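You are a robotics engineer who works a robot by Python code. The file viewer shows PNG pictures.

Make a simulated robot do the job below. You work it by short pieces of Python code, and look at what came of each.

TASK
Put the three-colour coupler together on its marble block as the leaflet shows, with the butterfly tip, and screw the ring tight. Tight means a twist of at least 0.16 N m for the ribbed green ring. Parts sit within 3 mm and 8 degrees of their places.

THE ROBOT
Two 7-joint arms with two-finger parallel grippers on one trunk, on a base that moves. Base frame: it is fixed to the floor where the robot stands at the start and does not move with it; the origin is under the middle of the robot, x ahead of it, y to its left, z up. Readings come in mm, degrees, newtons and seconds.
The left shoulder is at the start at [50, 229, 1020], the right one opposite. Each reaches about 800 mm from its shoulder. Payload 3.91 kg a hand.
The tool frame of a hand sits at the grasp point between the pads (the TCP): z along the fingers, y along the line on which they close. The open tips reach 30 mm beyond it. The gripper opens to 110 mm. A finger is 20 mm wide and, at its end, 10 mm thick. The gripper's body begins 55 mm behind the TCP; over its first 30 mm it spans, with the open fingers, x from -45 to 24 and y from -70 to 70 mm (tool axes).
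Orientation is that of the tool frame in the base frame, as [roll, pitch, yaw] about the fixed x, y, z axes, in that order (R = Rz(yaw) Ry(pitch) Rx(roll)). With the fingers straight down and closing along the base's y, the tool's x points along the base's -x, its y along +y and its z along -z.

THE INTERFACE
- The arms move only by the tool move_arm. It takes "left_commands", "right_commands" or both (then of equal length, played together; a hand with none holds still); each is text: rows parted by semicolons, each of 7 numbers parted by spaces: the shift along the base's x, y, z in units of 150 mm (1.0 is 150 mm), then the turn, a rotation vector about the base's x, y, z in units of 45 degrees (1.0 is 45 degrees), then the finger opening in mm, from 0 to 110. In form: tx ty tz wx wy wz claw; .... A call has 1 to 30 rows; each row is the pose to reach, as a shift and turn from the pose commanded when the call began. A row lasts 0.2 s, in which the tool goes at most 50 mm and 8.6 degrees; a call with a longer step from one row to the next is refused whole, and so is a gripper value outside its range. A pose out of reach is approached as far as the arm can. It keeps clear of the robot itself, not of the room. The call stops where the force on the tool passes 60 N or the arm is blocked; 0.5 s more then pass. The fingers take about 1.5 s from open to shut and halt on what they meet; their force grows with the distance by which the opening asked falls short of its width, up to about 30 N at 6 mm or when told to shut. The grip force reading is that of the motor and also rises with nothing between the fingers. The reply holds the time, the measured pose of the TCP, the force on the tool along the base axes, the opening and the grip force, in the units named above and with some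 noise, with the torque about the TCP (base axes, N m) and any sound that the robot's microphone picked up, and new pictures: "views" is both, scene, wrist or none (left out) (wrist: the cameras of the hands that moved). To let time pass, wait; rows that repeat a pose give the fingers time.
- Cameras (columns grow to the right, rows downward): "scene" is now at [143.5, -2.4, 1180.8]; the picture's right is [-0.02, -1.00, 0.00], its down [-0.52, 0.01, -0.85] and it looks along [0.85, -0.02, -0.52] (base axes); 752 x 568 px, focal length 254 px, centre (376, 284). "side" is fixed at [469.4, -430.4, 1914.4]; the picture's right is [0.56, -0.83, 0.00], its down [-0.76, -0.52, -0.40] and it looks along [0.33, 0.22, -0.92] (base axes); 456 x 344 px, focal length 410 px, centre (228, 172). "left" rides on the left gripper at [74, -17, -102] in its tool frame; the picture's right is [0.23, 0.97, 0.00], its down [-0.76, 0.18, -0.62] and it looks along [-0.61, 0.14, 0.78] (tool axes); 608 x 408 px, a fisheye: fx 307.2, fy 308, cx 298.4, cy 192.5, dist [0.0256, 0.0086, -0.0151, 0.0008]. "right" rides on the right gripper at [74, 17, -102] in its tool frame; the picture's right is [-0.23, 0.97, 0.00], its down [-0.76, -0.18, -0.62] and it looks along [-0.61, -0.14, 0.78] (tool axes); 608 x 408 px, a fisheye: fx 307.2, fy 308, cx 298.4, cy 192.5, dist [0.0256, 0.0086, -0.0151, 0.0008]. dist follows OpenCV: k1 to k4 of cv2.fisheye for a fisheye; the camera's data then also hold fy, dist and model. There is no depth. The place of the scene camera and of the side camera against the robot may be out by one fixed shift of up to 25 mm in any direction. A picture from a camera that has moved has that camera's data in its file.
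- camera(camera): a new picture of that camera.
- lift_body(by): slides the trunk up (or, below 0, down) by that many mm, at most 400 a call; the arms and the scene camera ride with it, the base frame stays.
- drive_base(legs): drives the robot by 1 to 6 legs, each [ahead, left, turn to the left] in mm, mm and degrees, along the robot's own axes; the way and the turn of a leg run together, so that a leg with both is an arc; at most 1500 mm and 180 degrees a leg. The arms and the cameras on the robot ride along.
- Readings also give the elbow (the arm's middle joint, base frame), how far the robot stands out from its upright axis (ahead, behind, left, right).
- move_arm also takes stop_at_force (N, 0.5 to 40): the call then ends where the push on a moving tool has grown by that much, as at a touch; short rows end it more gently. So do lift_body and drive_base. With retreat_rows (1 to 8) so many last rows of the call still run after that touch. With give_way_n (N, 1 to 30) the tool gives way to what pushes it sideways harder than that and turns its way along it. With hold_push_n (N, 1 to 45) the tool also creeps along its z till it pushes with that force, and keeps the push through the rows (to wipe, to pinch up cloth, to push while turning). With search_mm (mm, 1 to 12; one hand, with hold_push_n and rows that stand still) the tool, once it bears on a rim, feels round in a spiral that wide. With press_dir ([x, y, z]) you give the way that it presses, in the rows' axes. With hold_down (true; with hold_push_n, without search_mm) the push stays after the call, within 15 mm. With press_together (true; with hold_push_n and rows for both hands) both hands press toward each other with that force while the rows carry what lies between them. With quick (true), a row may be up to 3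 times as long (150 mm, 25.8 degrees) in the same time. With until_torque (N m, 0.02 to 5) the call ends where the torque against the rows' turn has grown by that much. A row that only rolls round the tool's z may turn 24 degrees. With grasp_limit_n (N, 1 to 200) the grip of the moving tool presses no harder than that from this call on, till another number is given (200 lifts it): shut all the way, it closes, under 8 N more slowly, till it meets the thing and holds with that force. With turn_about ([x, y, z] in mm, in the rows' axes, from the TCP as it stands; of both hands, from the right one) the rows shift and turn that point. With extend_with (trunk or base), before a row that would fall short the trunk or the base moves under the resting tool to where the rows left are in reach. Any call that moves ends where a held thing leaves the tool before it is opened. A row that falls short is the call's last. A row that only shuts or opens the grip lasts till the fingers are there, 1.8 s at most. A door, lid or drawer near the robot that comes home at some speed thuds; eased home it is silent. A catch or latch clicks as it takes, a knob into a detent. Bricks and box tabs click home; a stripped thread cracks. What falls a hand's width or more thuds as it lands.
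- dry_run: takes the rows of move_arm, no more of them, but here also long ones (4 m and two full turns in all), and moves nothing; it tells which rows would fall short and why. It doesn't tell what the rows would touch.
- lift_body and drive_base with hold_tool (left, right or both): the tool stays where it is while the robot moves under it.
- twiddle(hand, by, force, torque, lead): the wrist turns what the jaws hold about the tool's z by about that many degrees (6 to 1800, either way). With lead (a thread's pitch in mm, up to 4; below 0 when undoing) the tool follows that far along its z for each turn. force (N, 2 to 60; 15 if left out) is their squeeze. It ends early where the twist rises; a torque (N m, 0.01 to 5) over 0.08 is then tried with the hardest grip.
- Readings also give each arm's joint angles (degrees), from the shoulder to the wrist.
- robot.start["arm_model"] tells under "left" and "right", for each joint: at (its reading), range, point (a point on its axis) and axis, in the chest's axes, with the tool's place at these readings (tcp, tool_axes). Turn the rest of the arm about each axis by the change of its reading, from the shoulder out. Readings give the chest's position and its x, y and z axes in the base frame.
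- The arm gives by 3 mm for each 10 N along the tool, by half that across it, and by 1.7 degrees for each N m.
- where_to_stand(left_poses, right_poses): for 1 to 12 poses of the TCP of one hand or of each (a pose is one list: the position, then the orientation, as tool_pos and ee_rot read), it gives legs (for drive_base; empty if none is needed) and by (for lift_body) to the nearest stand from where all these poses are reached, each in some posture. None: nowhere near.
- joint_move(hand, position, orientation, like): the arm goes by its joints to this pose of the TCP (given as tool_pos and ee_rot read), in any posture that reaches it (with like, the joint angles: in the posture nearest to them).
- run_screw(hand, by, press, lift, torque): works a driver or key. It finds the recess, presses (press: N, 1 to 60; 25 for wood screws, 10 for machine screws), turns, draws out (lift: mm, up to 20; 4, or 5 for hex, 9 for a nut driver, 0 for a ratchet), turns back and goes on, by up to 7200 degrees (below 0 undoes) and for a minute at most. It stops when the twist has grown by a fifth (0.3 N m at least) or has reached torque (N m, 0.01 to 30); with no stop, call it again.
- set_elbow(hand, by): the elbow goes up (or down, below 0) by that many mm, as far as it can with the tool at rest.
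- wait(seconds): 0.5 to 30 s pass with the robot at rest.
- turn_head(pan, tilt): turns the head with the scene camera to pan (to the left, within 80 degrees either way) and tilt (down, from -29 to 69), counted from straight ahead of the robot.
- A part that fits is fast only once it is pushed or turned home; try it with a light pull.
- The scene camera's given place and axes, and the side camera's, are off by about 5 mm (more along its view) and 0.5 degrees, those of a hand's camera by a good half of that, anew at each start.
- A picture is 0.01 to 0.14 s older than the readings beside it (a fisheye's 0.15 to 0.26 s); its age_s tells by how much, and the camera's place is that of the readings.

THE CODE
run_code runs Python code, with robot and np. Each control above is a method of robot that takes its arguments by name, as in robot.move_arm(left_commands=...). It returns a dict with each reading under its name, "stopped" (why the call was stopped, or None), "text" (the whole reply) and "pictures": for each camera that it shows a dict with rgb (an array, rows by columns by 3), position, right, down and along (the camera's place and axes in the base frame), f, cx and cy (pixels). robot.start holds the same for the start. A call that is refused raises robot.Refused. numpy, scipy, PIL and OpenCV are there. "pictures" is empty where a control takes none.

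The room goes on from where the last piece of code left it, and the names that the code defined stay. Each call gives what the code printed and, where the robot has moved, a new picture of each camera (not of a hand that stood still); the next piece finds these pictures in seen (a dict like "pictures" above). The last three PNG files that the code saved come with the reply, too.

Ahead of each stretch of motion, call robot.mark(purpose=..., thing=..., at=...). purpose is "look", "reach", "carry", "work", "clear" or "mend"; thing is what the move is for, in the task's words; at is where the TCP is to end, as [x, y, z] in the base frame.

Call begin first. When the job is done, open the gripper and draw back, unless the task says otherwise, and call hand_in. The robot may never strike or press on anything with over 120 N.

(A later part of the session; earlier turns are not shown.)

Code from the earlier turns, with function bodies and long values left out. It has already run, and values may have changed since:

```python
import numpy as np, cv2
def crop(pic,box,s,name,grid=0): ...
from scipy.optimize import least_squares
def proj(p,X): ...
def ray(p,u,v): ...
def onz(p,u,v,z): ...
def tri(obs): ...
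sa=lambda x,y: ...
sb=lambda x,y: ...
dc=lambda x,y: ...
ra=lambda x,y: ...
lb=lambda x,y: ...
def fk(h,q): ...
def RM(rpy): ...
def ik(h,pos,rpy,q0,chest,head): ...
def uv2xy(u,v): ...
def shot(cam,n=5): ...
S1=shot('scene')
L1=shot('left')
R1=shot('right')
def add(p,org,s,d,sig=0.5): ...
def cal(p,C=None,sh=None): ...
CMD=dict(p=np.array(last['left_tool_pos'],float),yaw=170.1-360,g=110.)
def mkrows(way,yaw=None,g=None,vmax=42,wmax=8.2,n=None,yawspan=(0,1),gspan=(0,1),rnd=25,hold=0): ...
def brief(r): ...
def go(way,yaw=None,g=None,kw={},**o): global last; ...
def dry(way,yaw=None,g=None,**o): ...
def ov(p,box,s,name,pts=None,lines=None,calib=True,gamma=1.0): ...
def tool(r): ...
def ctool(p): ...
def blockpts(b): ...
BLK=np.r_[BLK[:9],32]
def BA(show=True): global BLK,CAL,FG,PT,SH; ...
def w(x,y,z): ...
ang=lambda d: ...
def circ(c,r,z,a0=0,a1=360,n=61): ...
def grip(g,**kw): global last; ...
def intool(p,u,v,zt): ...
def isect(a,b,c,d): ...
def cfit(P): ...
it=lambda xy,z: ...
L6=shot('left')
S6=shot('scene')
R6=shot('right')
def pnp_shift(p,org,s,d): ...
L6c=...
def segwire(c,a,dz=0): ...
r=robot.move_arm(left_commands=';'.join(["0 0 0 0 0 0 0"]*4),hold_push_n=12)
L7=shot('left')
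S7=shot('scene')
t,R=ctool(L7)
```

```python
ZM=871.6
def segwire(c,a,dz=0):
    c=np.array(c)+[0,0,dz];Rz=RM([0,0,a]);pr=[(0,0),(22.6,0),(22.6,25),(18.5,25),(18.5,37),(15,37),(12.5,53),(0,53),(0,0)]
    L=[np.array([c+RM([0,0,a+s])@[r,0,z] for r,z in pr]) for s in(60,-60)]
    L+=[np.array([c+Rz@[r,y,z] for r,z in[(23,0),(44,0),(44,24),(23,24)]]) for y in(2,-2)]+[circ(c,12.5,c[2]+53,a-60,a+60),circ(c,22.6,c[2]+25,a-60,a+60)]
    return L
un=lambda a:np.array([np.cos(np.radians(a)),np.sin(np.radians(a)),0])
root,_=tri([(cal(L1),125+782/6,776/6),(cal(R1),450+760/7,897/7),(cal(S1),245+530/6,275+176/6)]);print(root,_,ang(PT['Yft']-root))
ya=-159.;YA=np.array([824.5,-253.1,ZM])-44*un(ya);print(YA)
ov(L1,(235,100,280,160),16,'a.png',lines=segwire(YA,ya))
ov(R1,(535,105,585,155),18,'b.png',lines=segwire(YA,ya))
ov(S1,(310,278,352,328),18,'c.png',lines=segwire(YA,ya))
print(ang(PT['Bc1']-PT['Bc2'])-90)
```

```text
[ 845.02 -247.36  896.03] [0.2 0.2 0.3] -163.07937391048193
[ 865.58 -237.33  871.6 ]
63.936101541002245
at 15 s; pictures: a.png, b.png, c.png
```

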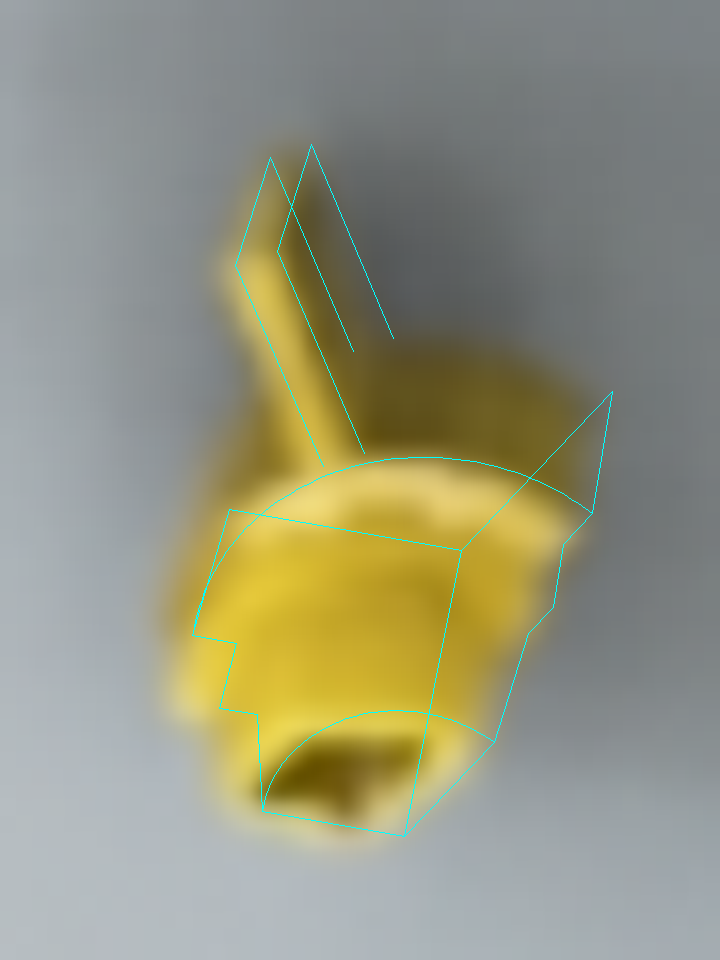

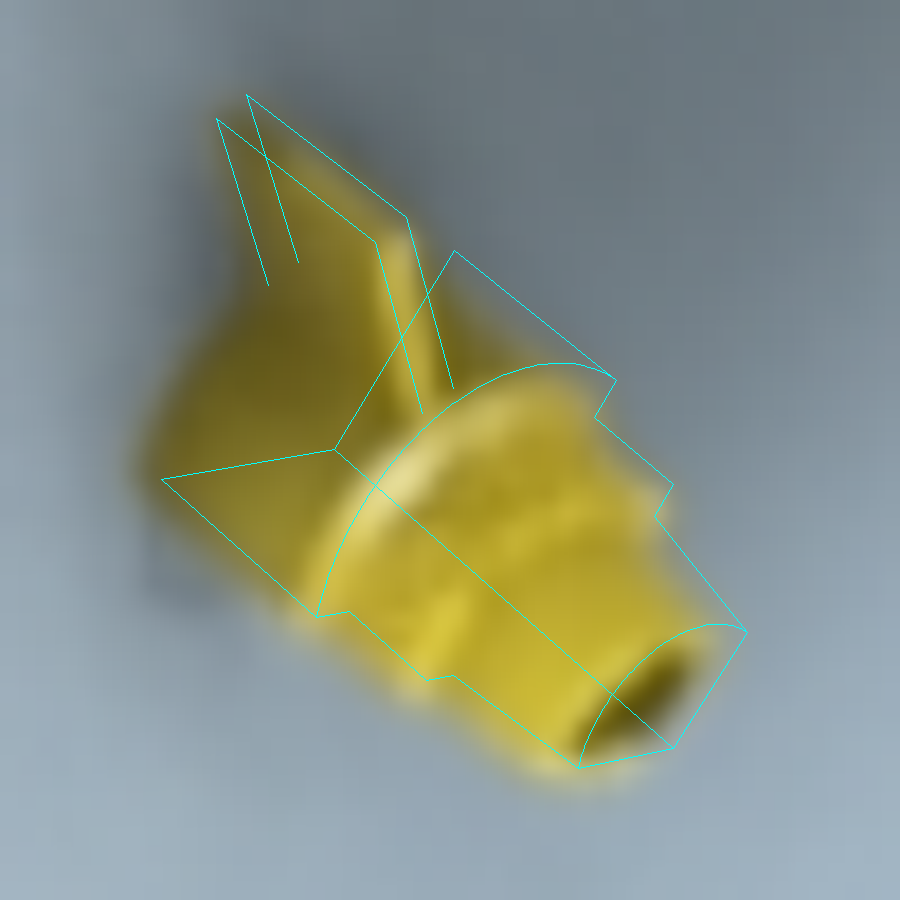

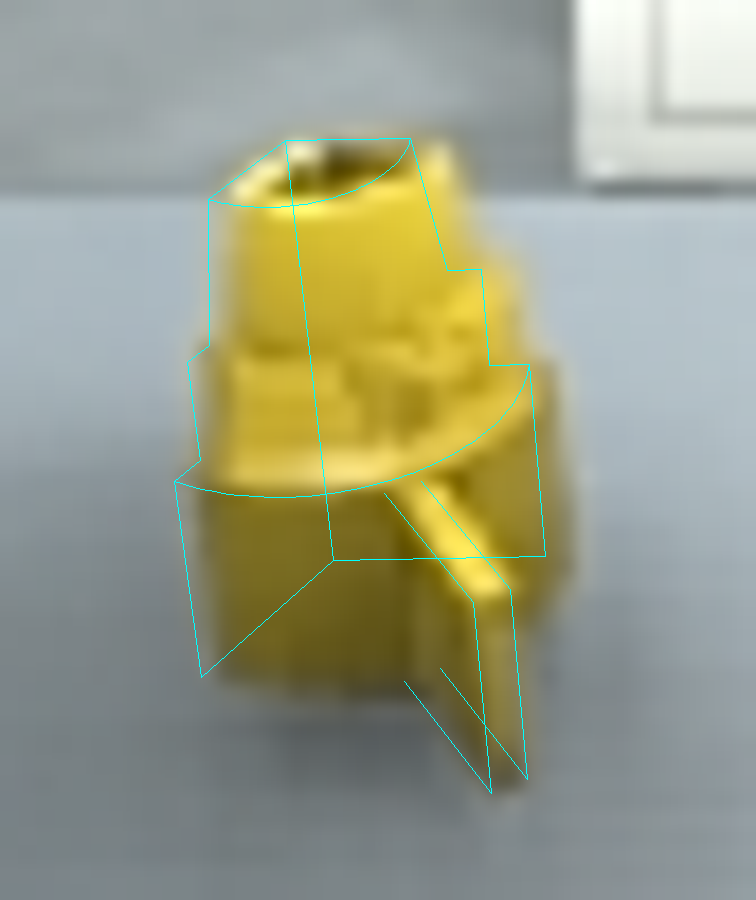

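```python
robot.mark(purpose="clear",thing="pink coupler segment",at=[705.8,-237.4,941])
r=grip(26)
CMD['p']=np.array([705.8,-237.4,r['left_tool_pos'][2]-0.5])
ya=-163.;YA=np.array([824.5,-253.1,ZM])-44*un(ya);G=YA+35*un(ya)+[0.6,0.5,0];print(G)
robot.mark(purpose="reach",thing="yellow coupler segment",at=[float(G[0]),float(G[1]),914.])
r=go([[707.5,-237.7,985],[G[0],G[1],985],[G[0],G[1],957]],yaw=ya,yawspan=(.25,.9),rnd=25)
L8=shot('left');S8=shot('scene');t,R=ctool(L8);print('tool',t,ang(R[:,0]));L8['rd']=r
ov(L8,(220,60,380,230),6,'a.png',lines=segwire(YA,ya),gamma=.7)
ov(L8,(240,70,350,200),9,'c.png',gamma=.7)
ov(S8,(290,320,370,415),11,'b.png',lines=segwire(BLK[:3],BLK[3]))
```

```text
stopped: None
t 15.8; left_tool_pos [706.0, -237.5, 941.1]; left_ee_rot [-179.9, 0.0, 170.1]; left_ft_force [0.1, 0.1, 0.1]; left_torque [-0.03, 0.02, -0.02]; left_grip_width 25.7; left_grasp_force 0.1; left_joint angles [125.9, 24.7, -111.2, 106.0, -59.7, 77.7, -108.2]; left_elbow [648.7, 53.3, 1185.0]; chest position [302.8, -234.4, 1020.2]; 
>> left_mean force: [0.05, -0.28, 0.09]
>> right_mean force: [-0.49, -0.08, 0.02]
>> left joints allow a turn about the tool's z of: [70.0, -310.0]
[ 833.71 -249.97  871.6 ]
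stopped: None
t 17.3; left_tool_pos [832.0, -250.0, 951.7]; left_ee_rot [179.8, 0.0, -163.1]; left_ft_force [0.2, 0.7, -0.3]; left_torque [-0.02, 0.02, 0.03]; left_grip_width 25.7; left_grasp_force 0.1; left_joint angles [119.8, 15.2, -115.6, 73.2, -57.5, 83.9, -103.5]; left_elbow [668.5, -0.8, 1162.2]; chest position [302.7, -234.4, 1019.7]; 
>> left joints allow a turn about the tool's z of: [70.0, -290.0]
rows 6 cmd {'p': array([ 833.71, -249.97,  957.  ]), 'yaw': -163.0, 'g': 26} err [-1.71 -0.03 -5.3 ]
tool [ 832.69 -249.63  952.61] -162.9331767310069
at 17 s; pictures: scene, left, side, a.png, c.png, b.png
```

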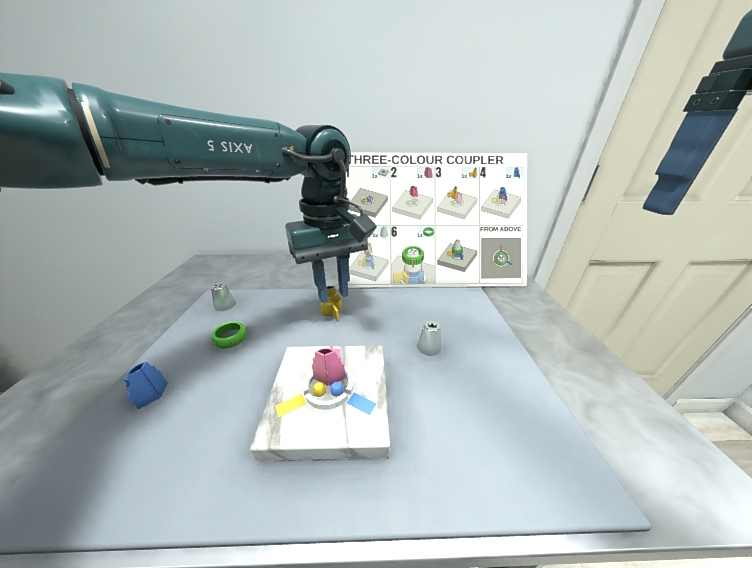

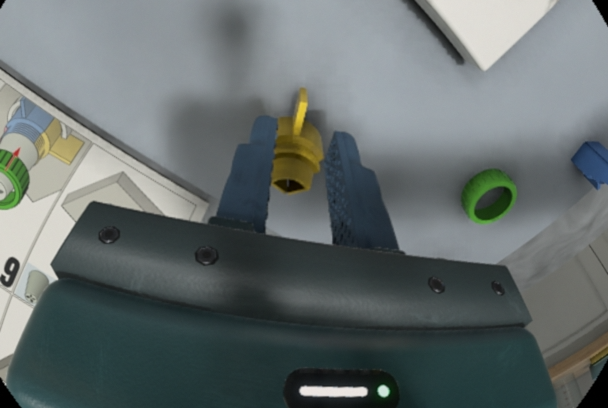

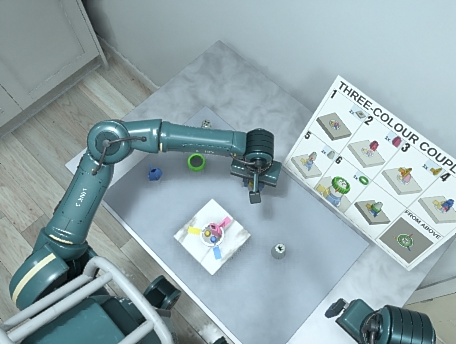

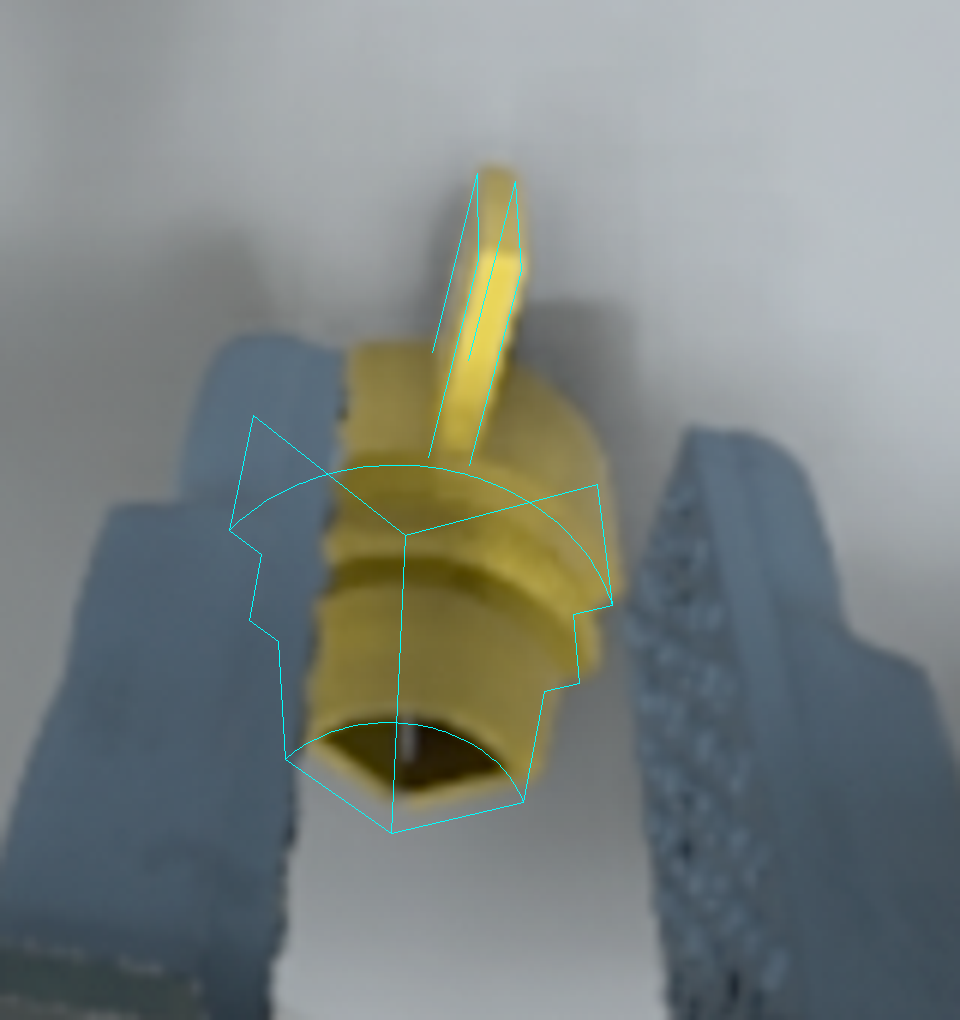

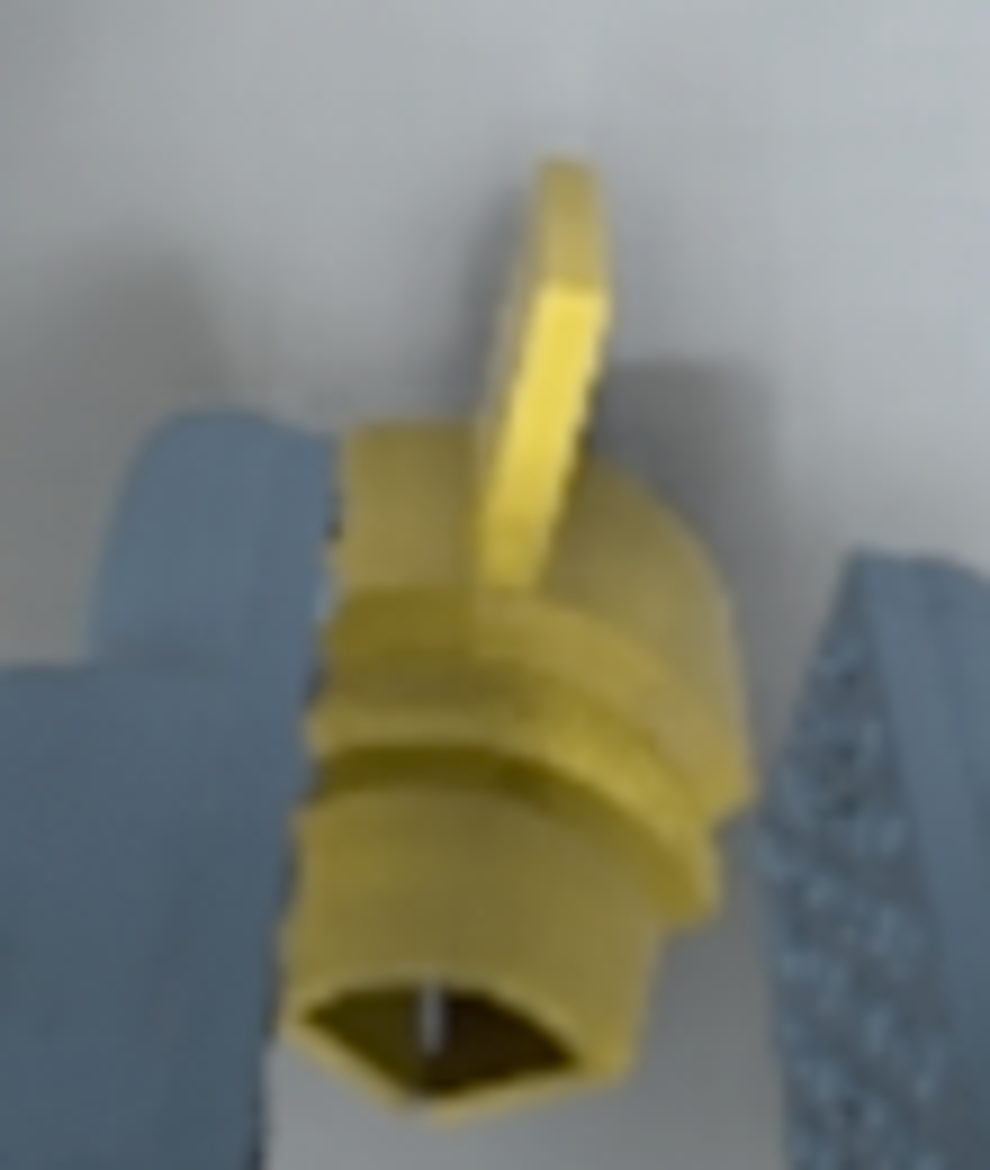

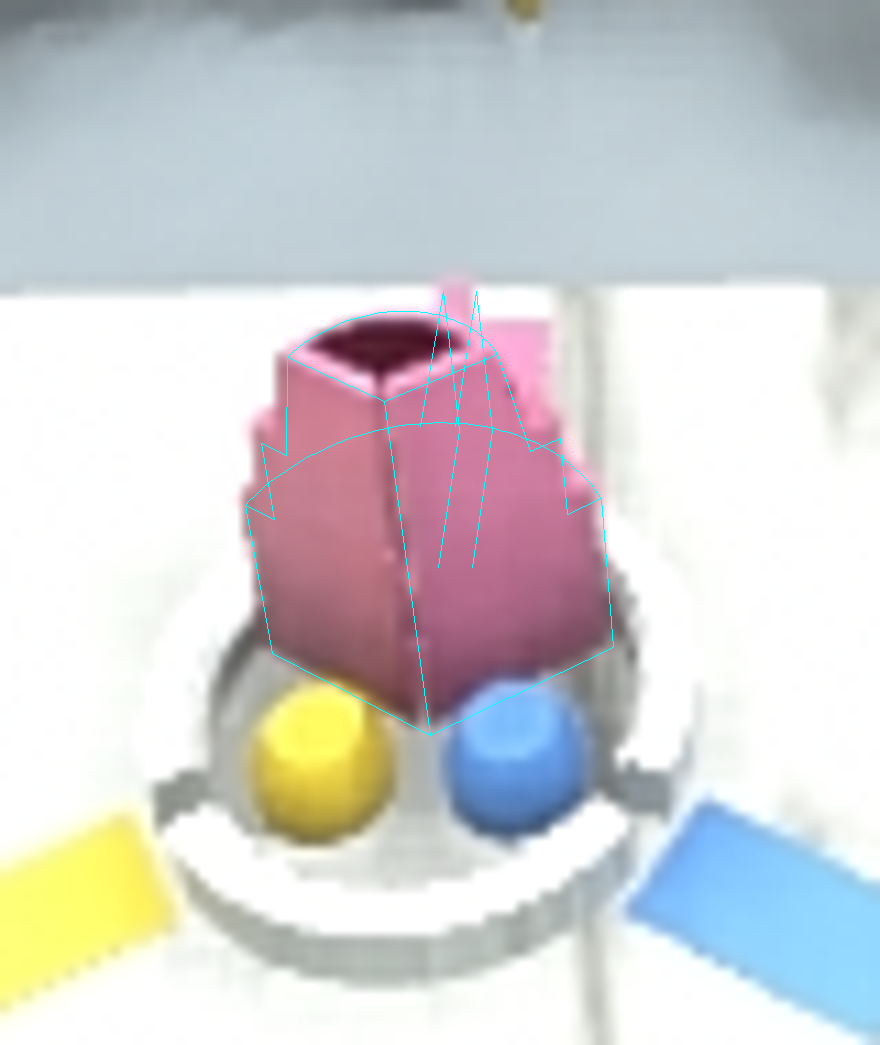

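```python
for zm in (79.5,81):
    f=lambda x,y,h:intool(L8,240+x/9,70+y/9,zm-h)
    E=(f(545,281,24)+f(612,293,24))/2;Eb=(f(541,155,0)+f(598,165,0))/2;Rt=(f(482,585,24)+f(537,595,24))/2;Ai=f(425,1100,53);c1=f(298,1018,53);c2=f(580,1068,53)
    print(zm,'end',E,Eb,'root',Rt,'apex in',Ai,c1,c2,ang(E-Rt),ang(E-Ai),ang(c2-c1)-90)
q=cal(L8);print(proj(q,PT['ring']),proj(q,PT['BL']),proj(q,PT['Bab']))
ov(L8,(440,40,608,235),6,'a.png',pts=[PT[k] for k in('Bab','Bat','Bc1','Bc2','ring','BL')])
```

```text
79.5 end [10.8  -1.07 55.5 ] [10.47 -1.19 79.5 ] root [-10.34  -0.46  55.5 ] apex in [-29.24  -1.13  26.5 ] [-24.98  -9.51  26.5 ] [-24.86   7.2   26.5 ] -1.6329831152171703 0.08760417649500245 -0.4096310273108088
81 end [10.22 -0.9  57.  ] [ 9.96 -1.05 81.  ] root [-11.13  -0.29  57.  ] apex in [-30.42  -0.93  28.  ] [-26.11  -9.4   28.  ] [-25.99   7.5   28.  ] -1.6329831152171728 0.03377712939451115 -0.4096310273107804
[[492.14 205.33]] [[485.21  75.52]] [[584.19 144.06]]
at 17 s; pictures: a.png
```

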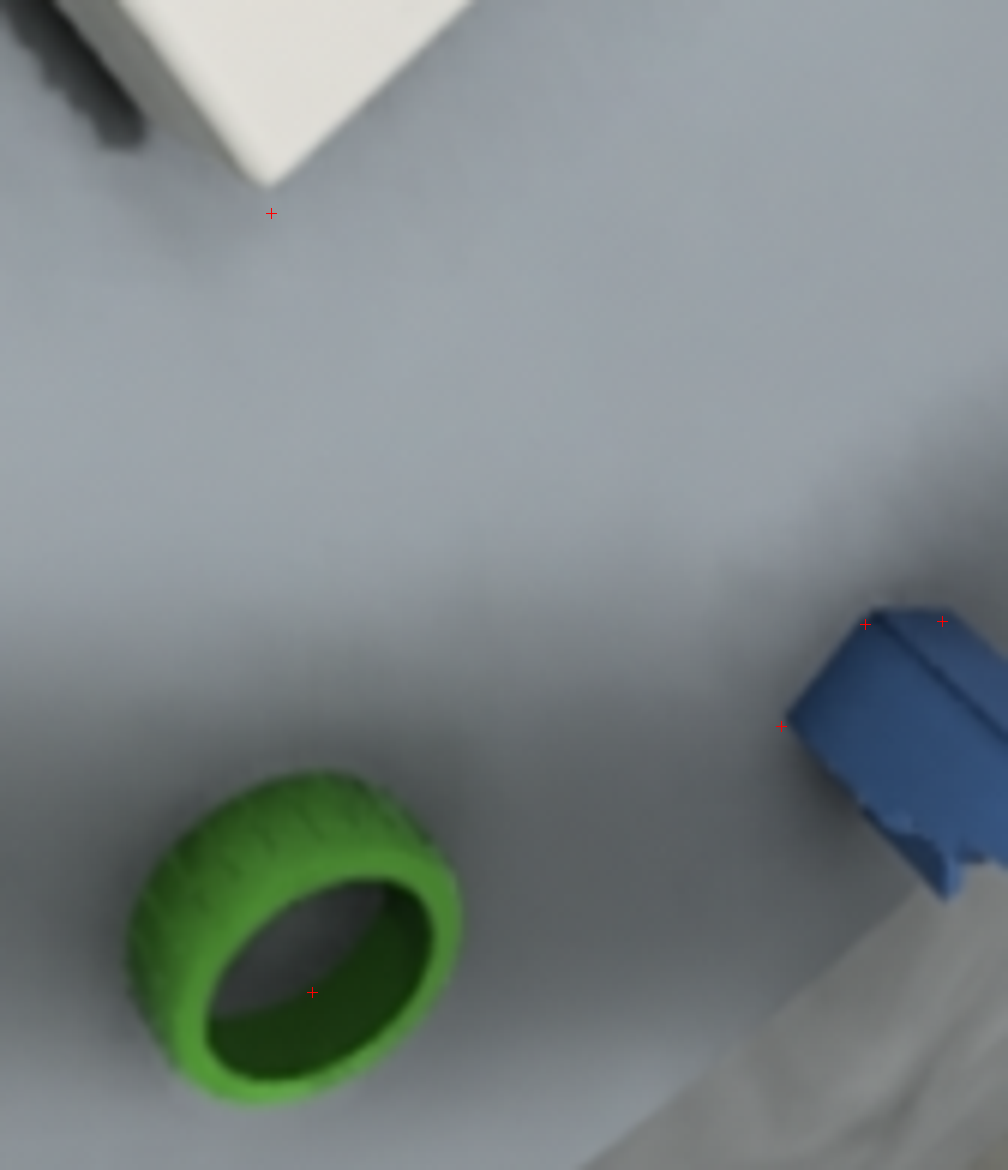

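```python
CMD['p']=np.array([832.3,-249.8,952.0])
G=CMD['p']+[-1.25,-1.4,-38]
robot.mark(purpose="reach",thing="yellow coupler segment",at=[float(x) for x in G])
r=go([G],g=16,n=4)
L9=shot('left')
ov(L9,(240,70,370,240),7,'a.png',gamma=.7)
if np.linalg.norm(r['left_ft_force'])<3:
    r=grip(0)
L10=shot('left');S10=shot('scene');R10=shot('right');L10['rd']=r;print(ctool(L9)[0],ctool(L10)[0])
ov(L10,(240,70,370,240),7,'b.png',gamma=.7)
ov(R10,(525,95,605,175),12,'c.png')
```

```text
stopped: None
t 18.5; left_tool_pos [833.6, -251.9, 915.7]; left_ee_rot [179.8, -0.1, -162.8]; left_ft_force [-0.2, 0.1, 0.3]; left_torque [-0.01, 0.02, -0.04]; left_grip_width 16.0; left_grasp_force 0.1; left_joint angles [117.2, 15.1, -117.8, 75.4, -59.0, 79.3, -102.2]; left_elbow [672.9, -2.8, 1153.0]; chest position [302.7, -234.4, 1020.5]; 
>> left joints allow a turn about the tool's z of: [70.0, -290.0]
rows 4 cmd {'p': array([ 831.05, -251.2 ,  914.  ]), 'yaw': -163.0, 'g': 16} err [ 2.55 -0.7   1.7 ]
stopped: None
t 19.1; left_tool_pos [833.7, -251.9, 915.7]; left_ee_rot [179.8, -0.1, -162.8]; left_ft_force [1.1, 0.3, 0.7]; left_torque [-0.01, 0.04, 0.0]; left_grip_width 2.9; left_grasp_force 29.8; left_joint angles [117.2, 15.1, -117.8, 75.4, -59.0, 79.3, -102.2]; left_elbow [672.9, -2.8, 1153.0]; chest position [302.8, -234.4, 1020.5]; 
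>> left_mean force: [-0.37, -0.21, -0.04]
>> right_mean force: [-0.22, 0.27, -0.15]
>> left joints allow a turn about the tool's z of: [70.0, -290.0]
[ 831.7  -251.2   914.97] [ 831.69 -251.28  914.87]
at 19 s; pictures: scene, left, side, a.png, b.png, c.png
```

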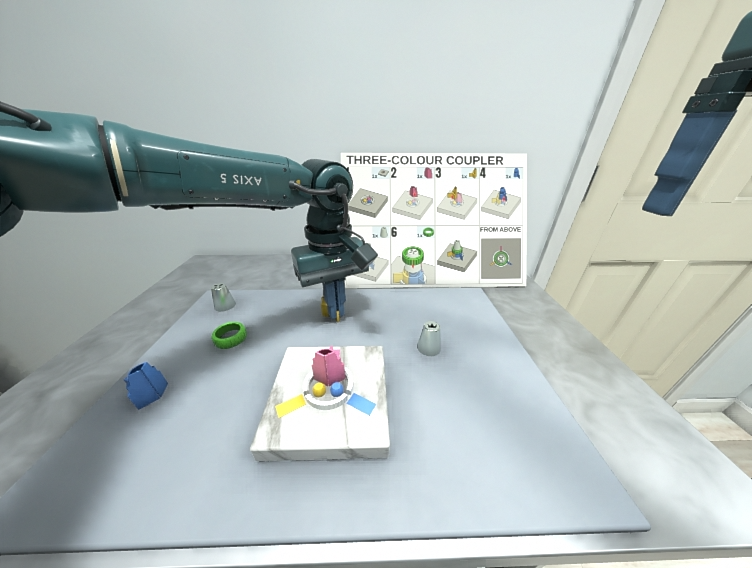

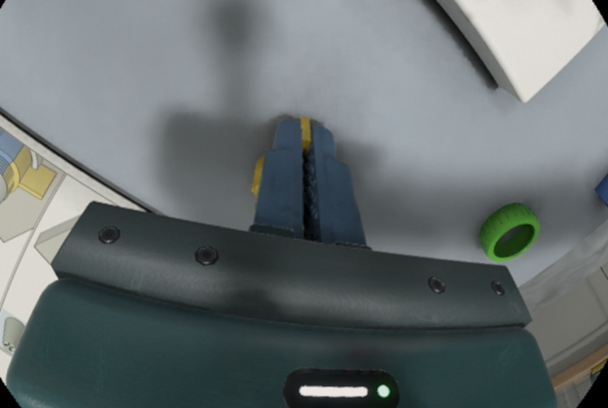

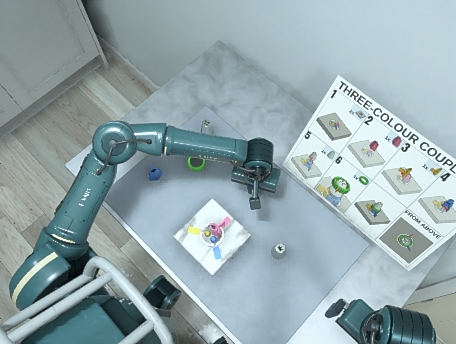

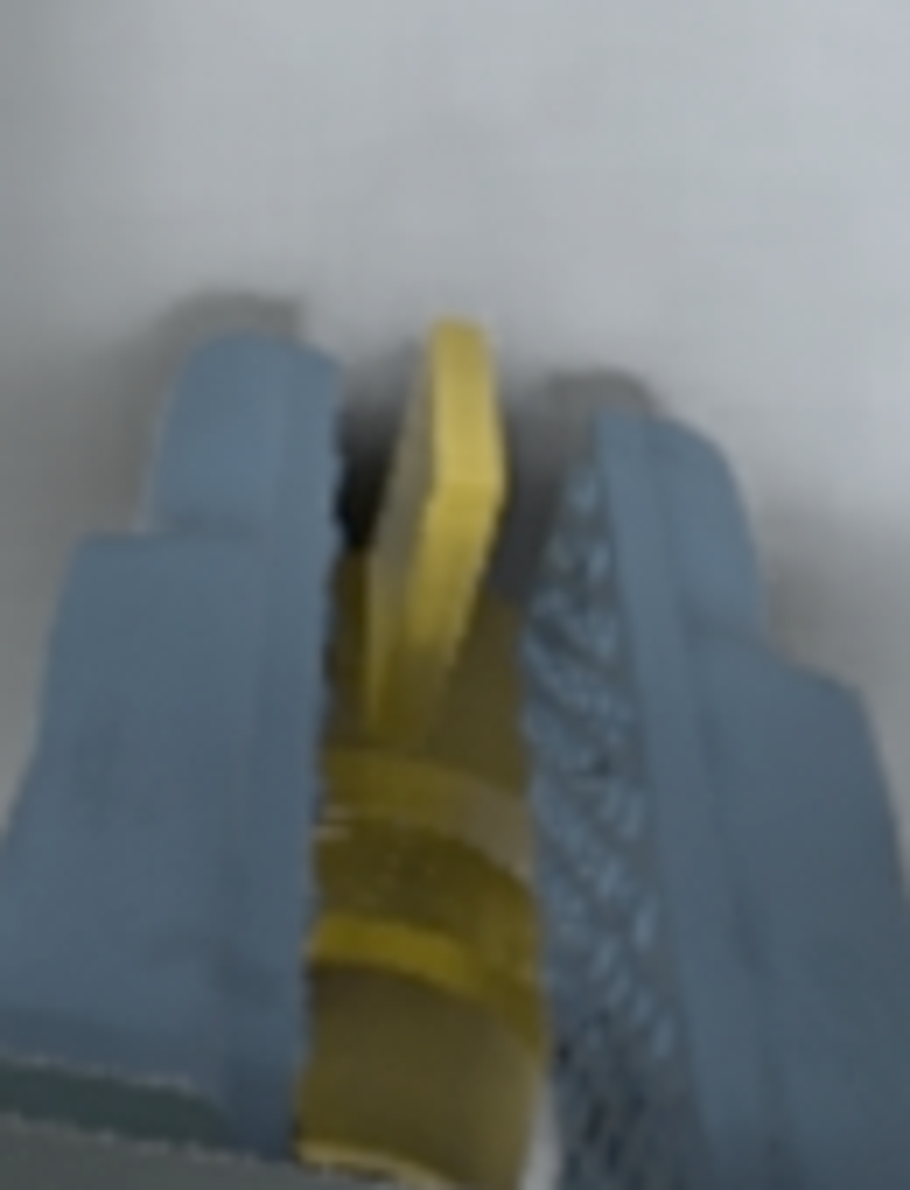

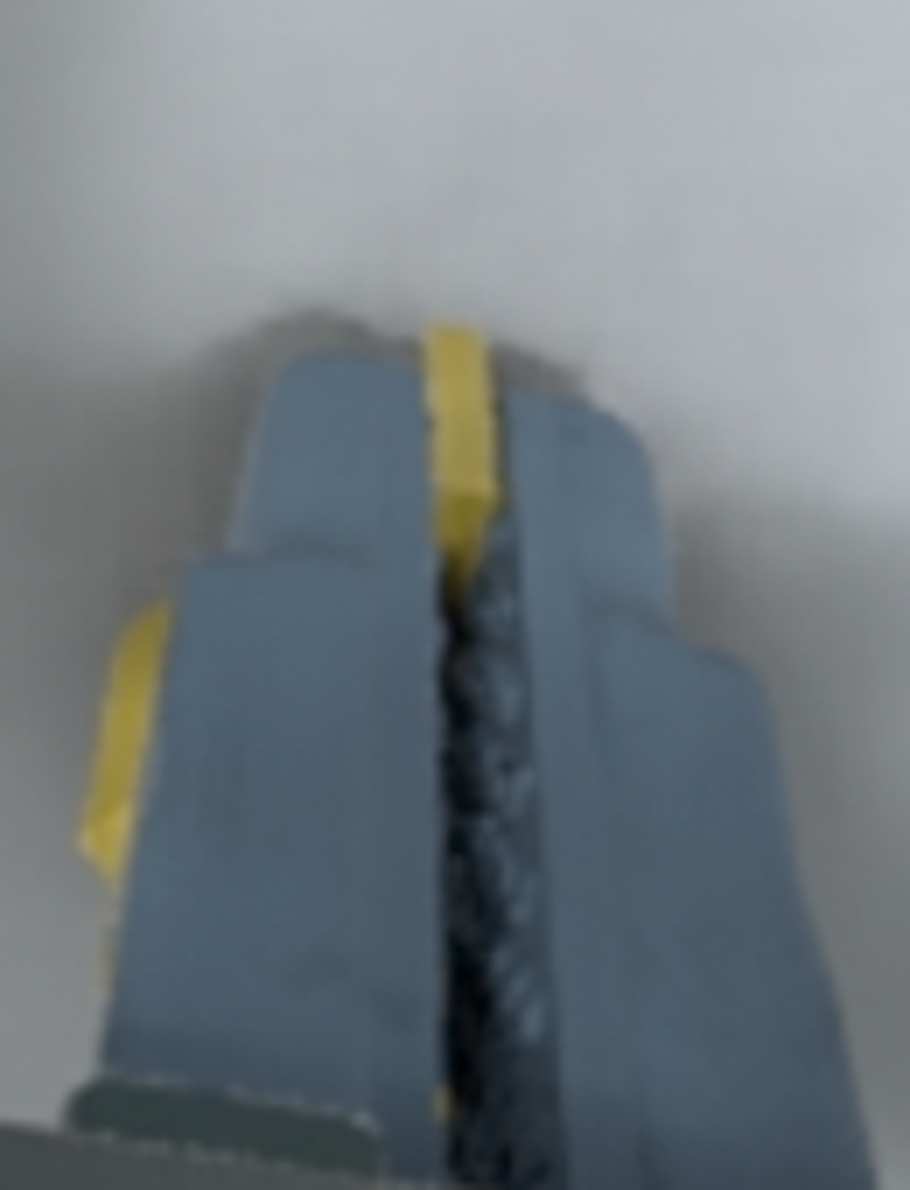

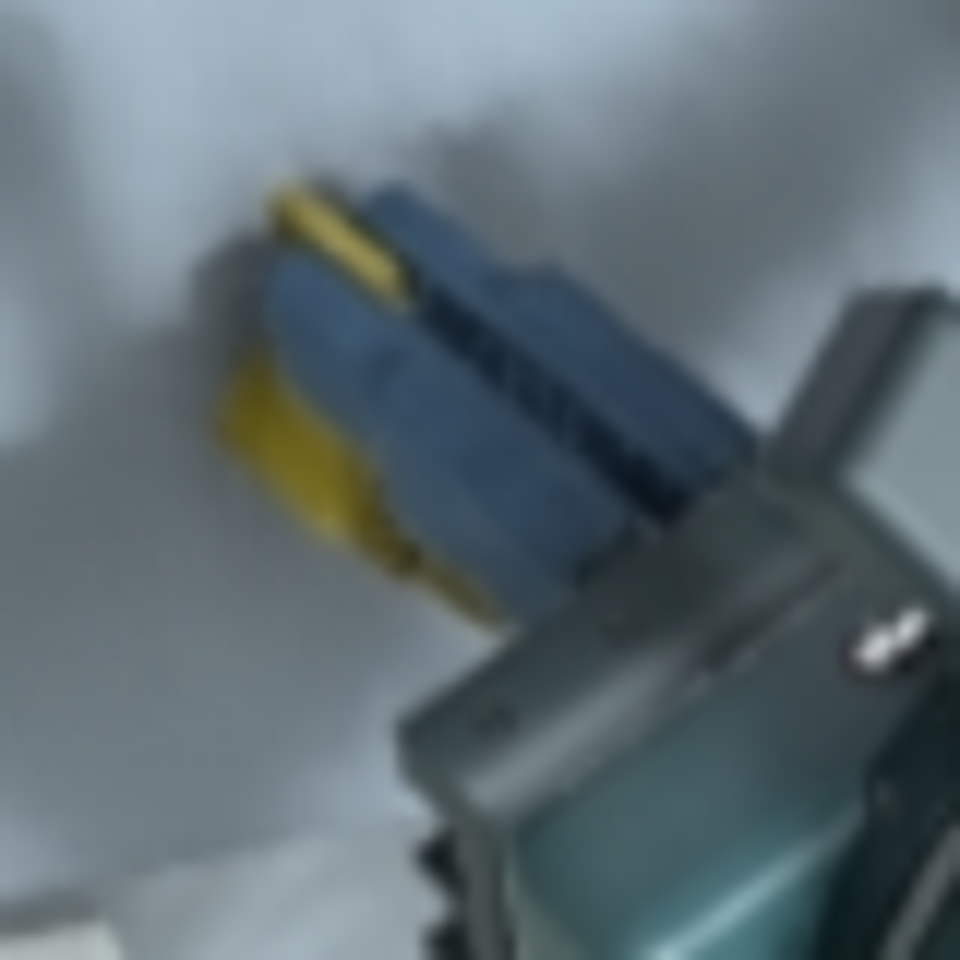

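```python
for zm in (42,43,44):
    f=lambda x,y,h,p=L10:intool(p,240+x/7,70+y/7,zm-h)
    print(zm,f(457,325,0),f(467,493,24),'root',f(398,745,24,L9),'corner',f(78,845,25),f(110,650,0))
CMD['p']=np.array([832.2,-251.2,914.7])
CEN=np.array([671.0,-232.4,898.])
fa=BLK[3]+120;G=CEN+35*un(fa)
dry([[832.2,-251.2,1010],[G[0]-3,G[1]+9,1010],[G[0],G[1],962]],yaw=fa-360,yawspan=(.15,.9),rnd=40)
```

```text
42 [ 8.43 -0.21 42.  ] [ 7.88  0.09 18.  ] root [-12.09   0.22  18.  ] corner [-24.82 -19.95  17.  ] [-24.99 -20.44  42.  ]
43 [ 7.99 -0.08 43.  ] [ 7.35  0.25 19.  ] root [-12.79   0.38  19.  ] corner [-25.64 -19.96  18.  ] [-25.66 -20.45  43.  ]
44 [ 7.55  0.05 44.  ] [ 6.81  0.4  20.  ] root [-13.49   0.54  20.  ] corner [-26.45 -19.98  19.  ] [-26.34 -20.47  44.  ]
16 every row is in reach
at 19 s; pictures: scene, side
```

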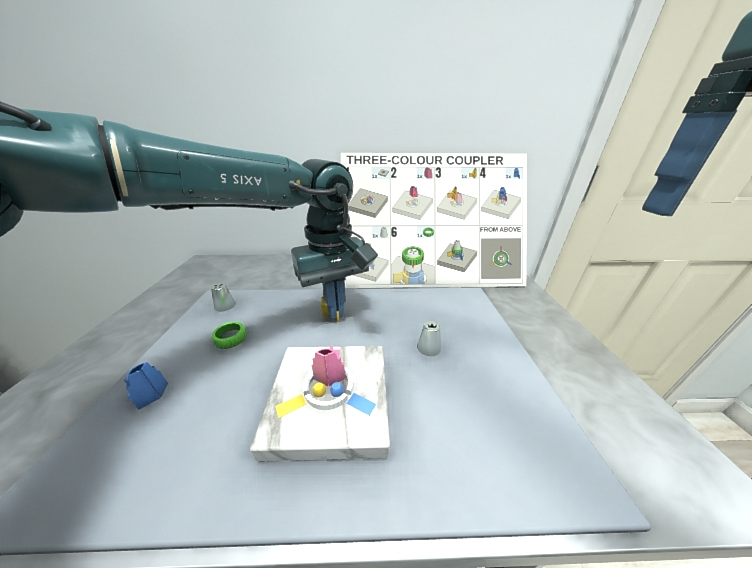

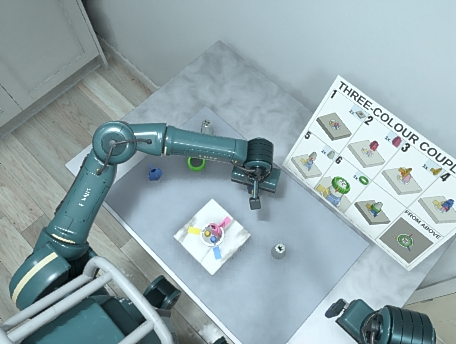

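```python
G=CEN+36*un(fa);H=G+6*un(fa);V=G+22*un(fa)
robot.mark(purpose="carry",thing="yellow coupler segment",at=[float(G[0]),float(G[1]),941.])
r=go([[832.2,-251.2,1005],[V[0],V[1],1012],[H[0],H[1],963]],yaw=fa-360,yawspan=(.1,.85),rnd=35)
L11=shot('left');S11=shot('scene');R11=shot('right');L11['rd']=r;t,R=ctool(L11);print('tool',t,ang(R[:,0]))
ov(L11,(170,20,450,250),4.5,'a.png',pts=list(blockpts(BLK).values()))
ap=t+R@[-36,0,43];print(ap)
ov(S11,(265,310,380,425),9,'b.png',lines=segwire(ap,fa))
ov(R11,(530,0,608,80),12,'c.png')
```

```text
stopped: None
t 22.7; left_tool_pos [656.1, -192.9, 962.0]; left_ee_rot [179.8, 0.0, 110.6]; left_ft_force [-0.8, -0.3, -0.2]; left_torque [-0.01, 0.03, -0.01]; left_grip_width 2.9; left_grasp_force 29.9; left_joint angles [123.8, 35.5, -100.2, 119.1, -61.5, 86.0, -159.4]; left_elbow [638.6, 106.2, 1164.8]; chest position [302.8, -234.4, 1020.2]; 
>> left joints allow a turn about the tool's z of: [10.0, -360.0]
rows 16 cmd {'p': array([ 656.47, -192.99,  963.  ]), 'yaw': np.float64(-249.75481936555423), 'g': 0} err [-0.37  0.09 -1.  ]
tool [ 654.08 -193.74  962.16] 110.66234549261557
[ 666.9  -227.25  919.06]
at 23 s; pictures: scene, left, side, a.png, b.png, c.png
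```

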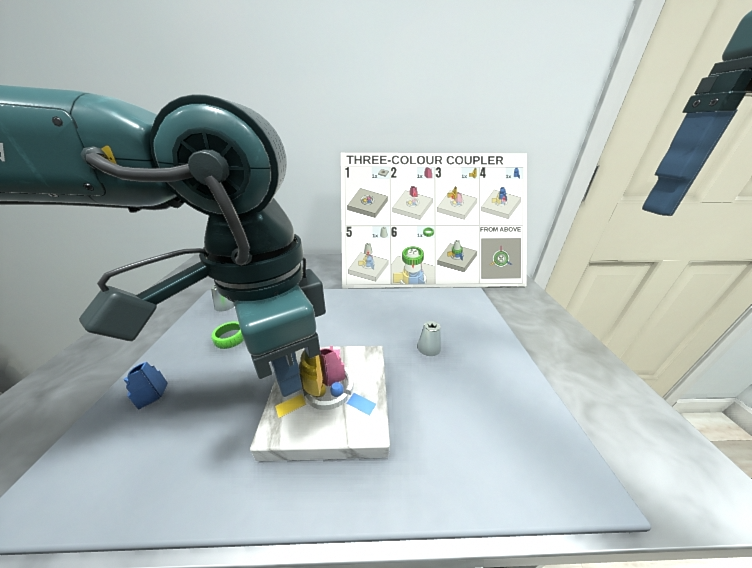

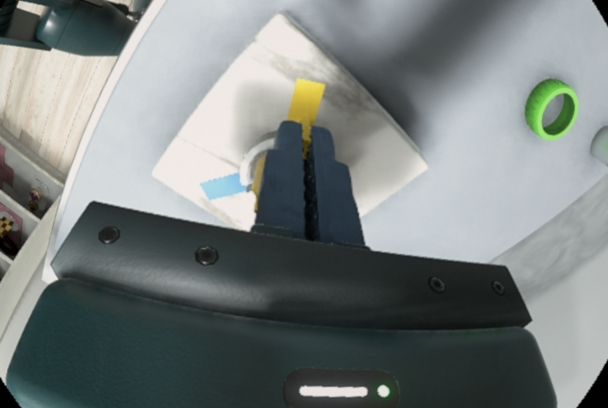

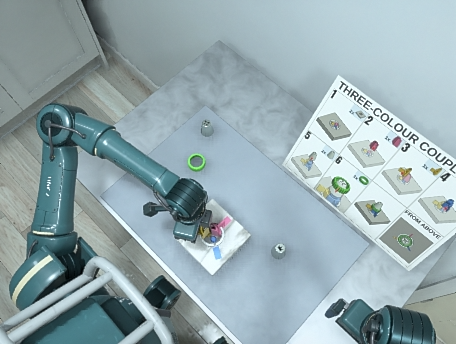

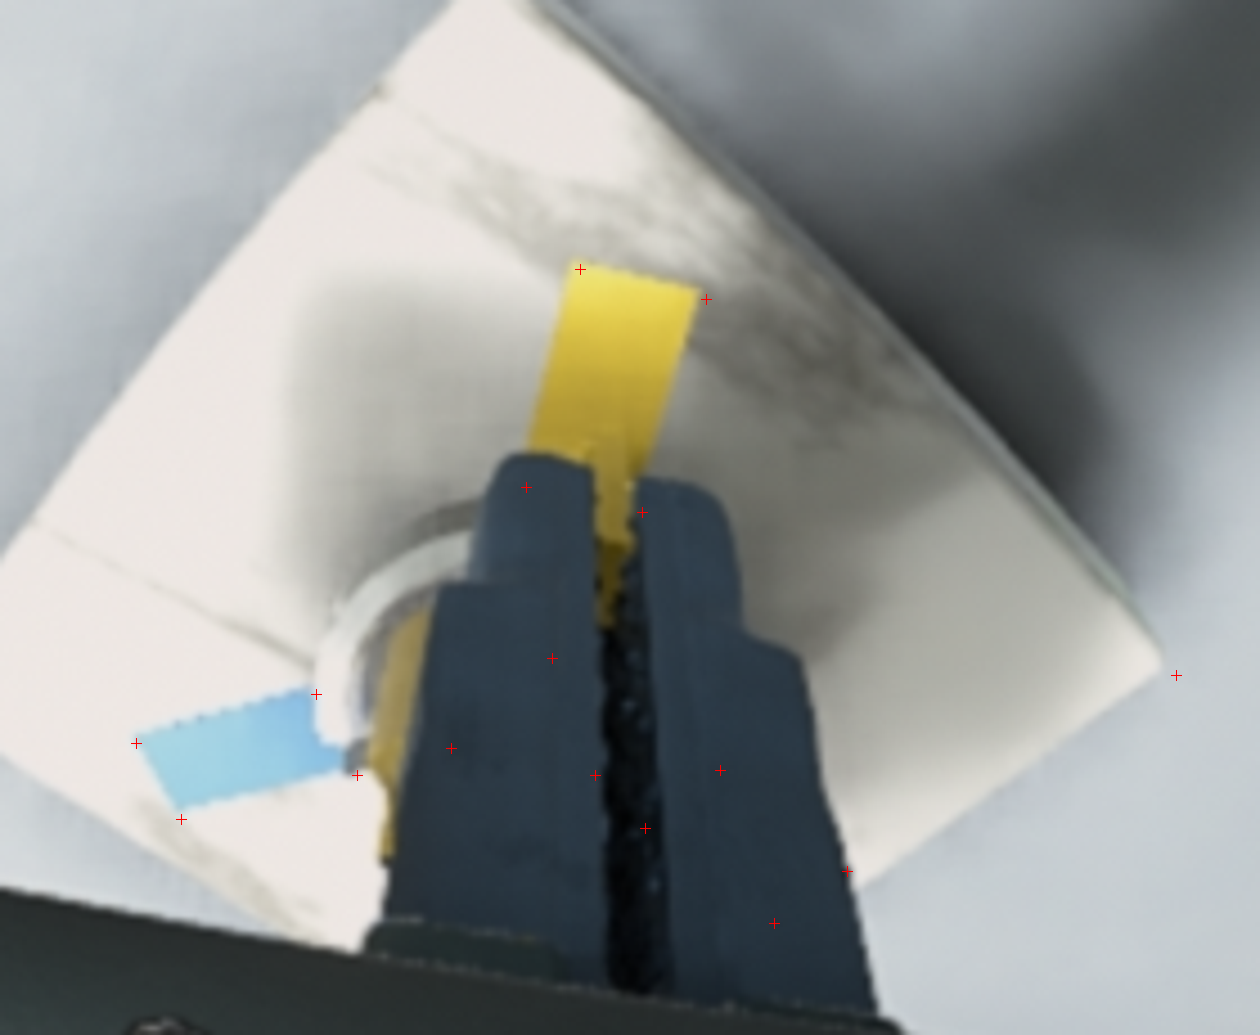

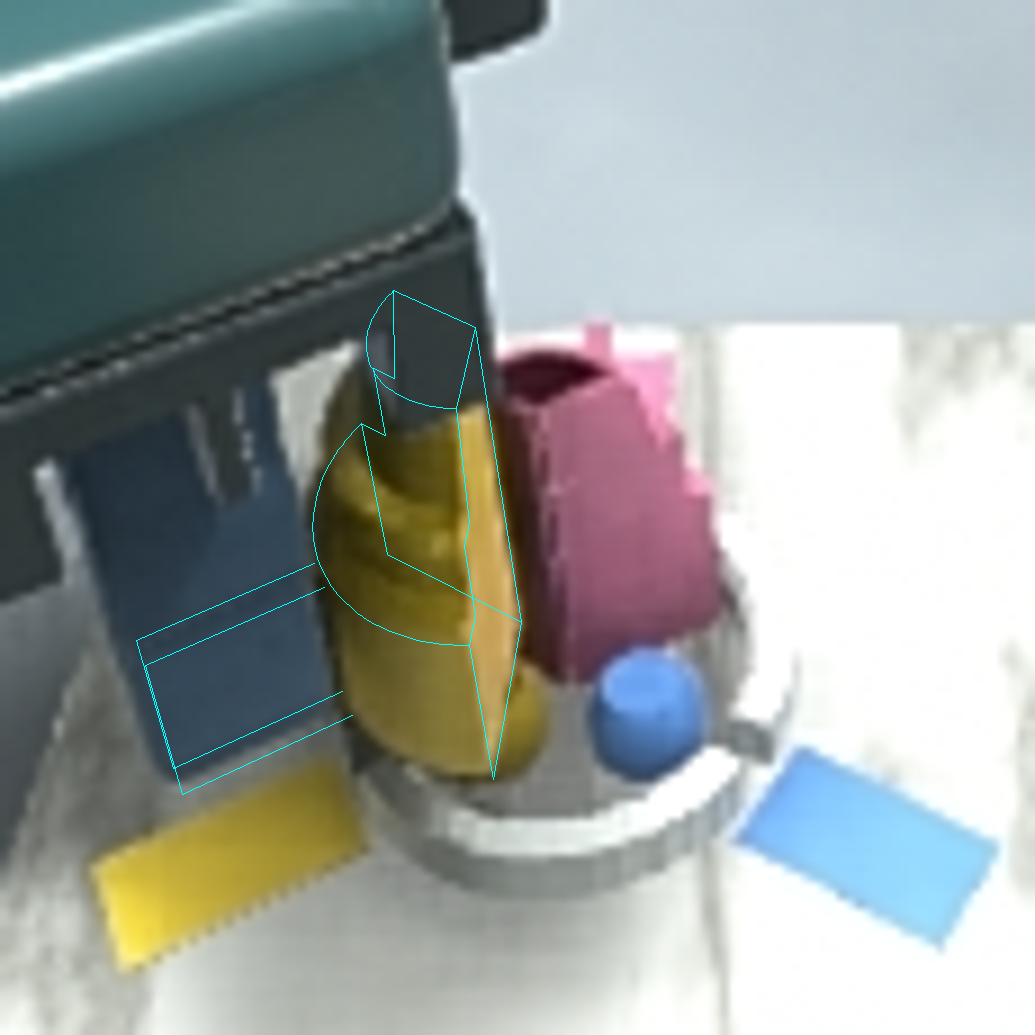

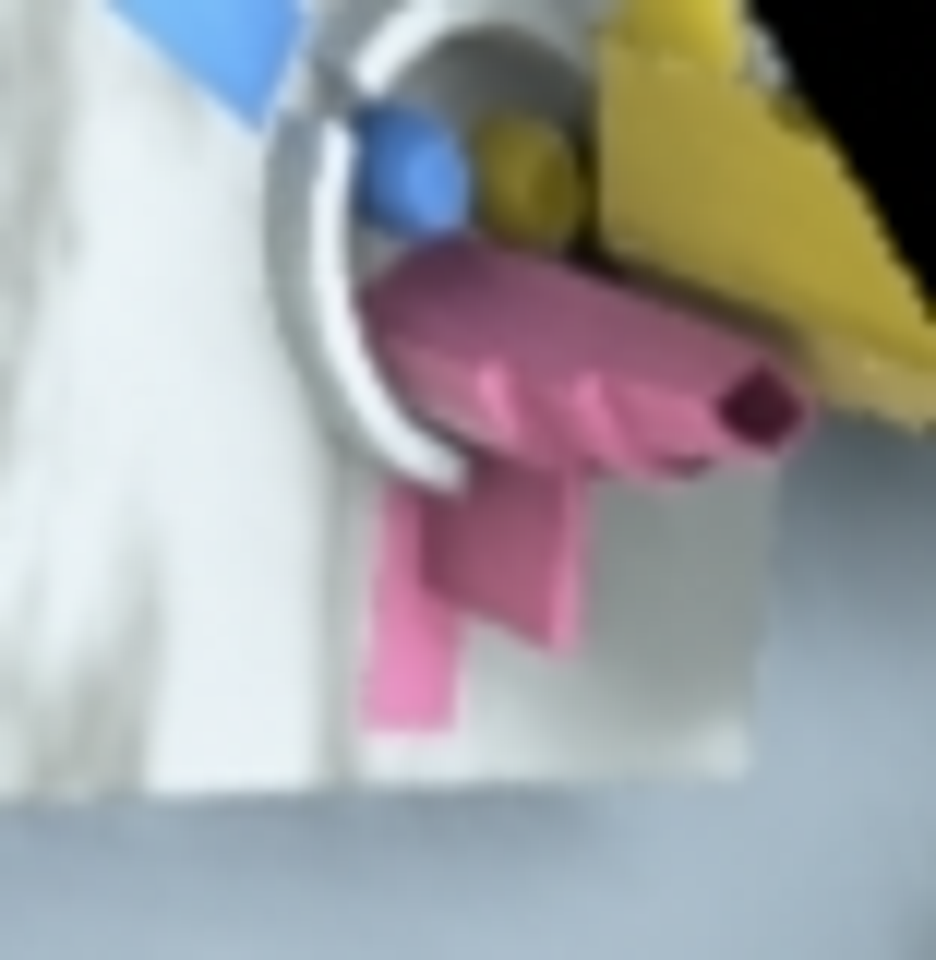

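```python
ov(L11,(140,0,340,215),5,'a.png',pts=list(blockpts(BLK).values()))
L11c=pnp_shift(L11,(170,20),4.5,dict(y1=(571,261),y2=(701,289),b2=(136,737),b1=(180,812),BL=(1168,665)))
t,R=ctool(L11c);print('tool',t,'centre in tool',R.T@(BLK[:3]-t));ap=t+R@[-36,0,42.7];print('apex',ap,BLK[:3]-ap)
ov(R11,(530,0,608,80),12,'c.png',lines=segwire(ap,fa)+segwire(BLK[:3],BLK[3]))
ov(S11,(265,310,380,425),9,'b.png',lines=segwire(ap,fa)+segwire(BLK[:3],BLK[3]))
```

```text
shift [ 0.94 -0.01  1.67] res 0.7384803721581648
tool [ 655.02 -193.75  963.83] centre in tool [-42.24   0.69  65.77]
apex [ 667.84 -227.26  921.03] [  2.9   -5.51 -23.08]
at 23 s; pictures: a.png, c.png, b.png
```

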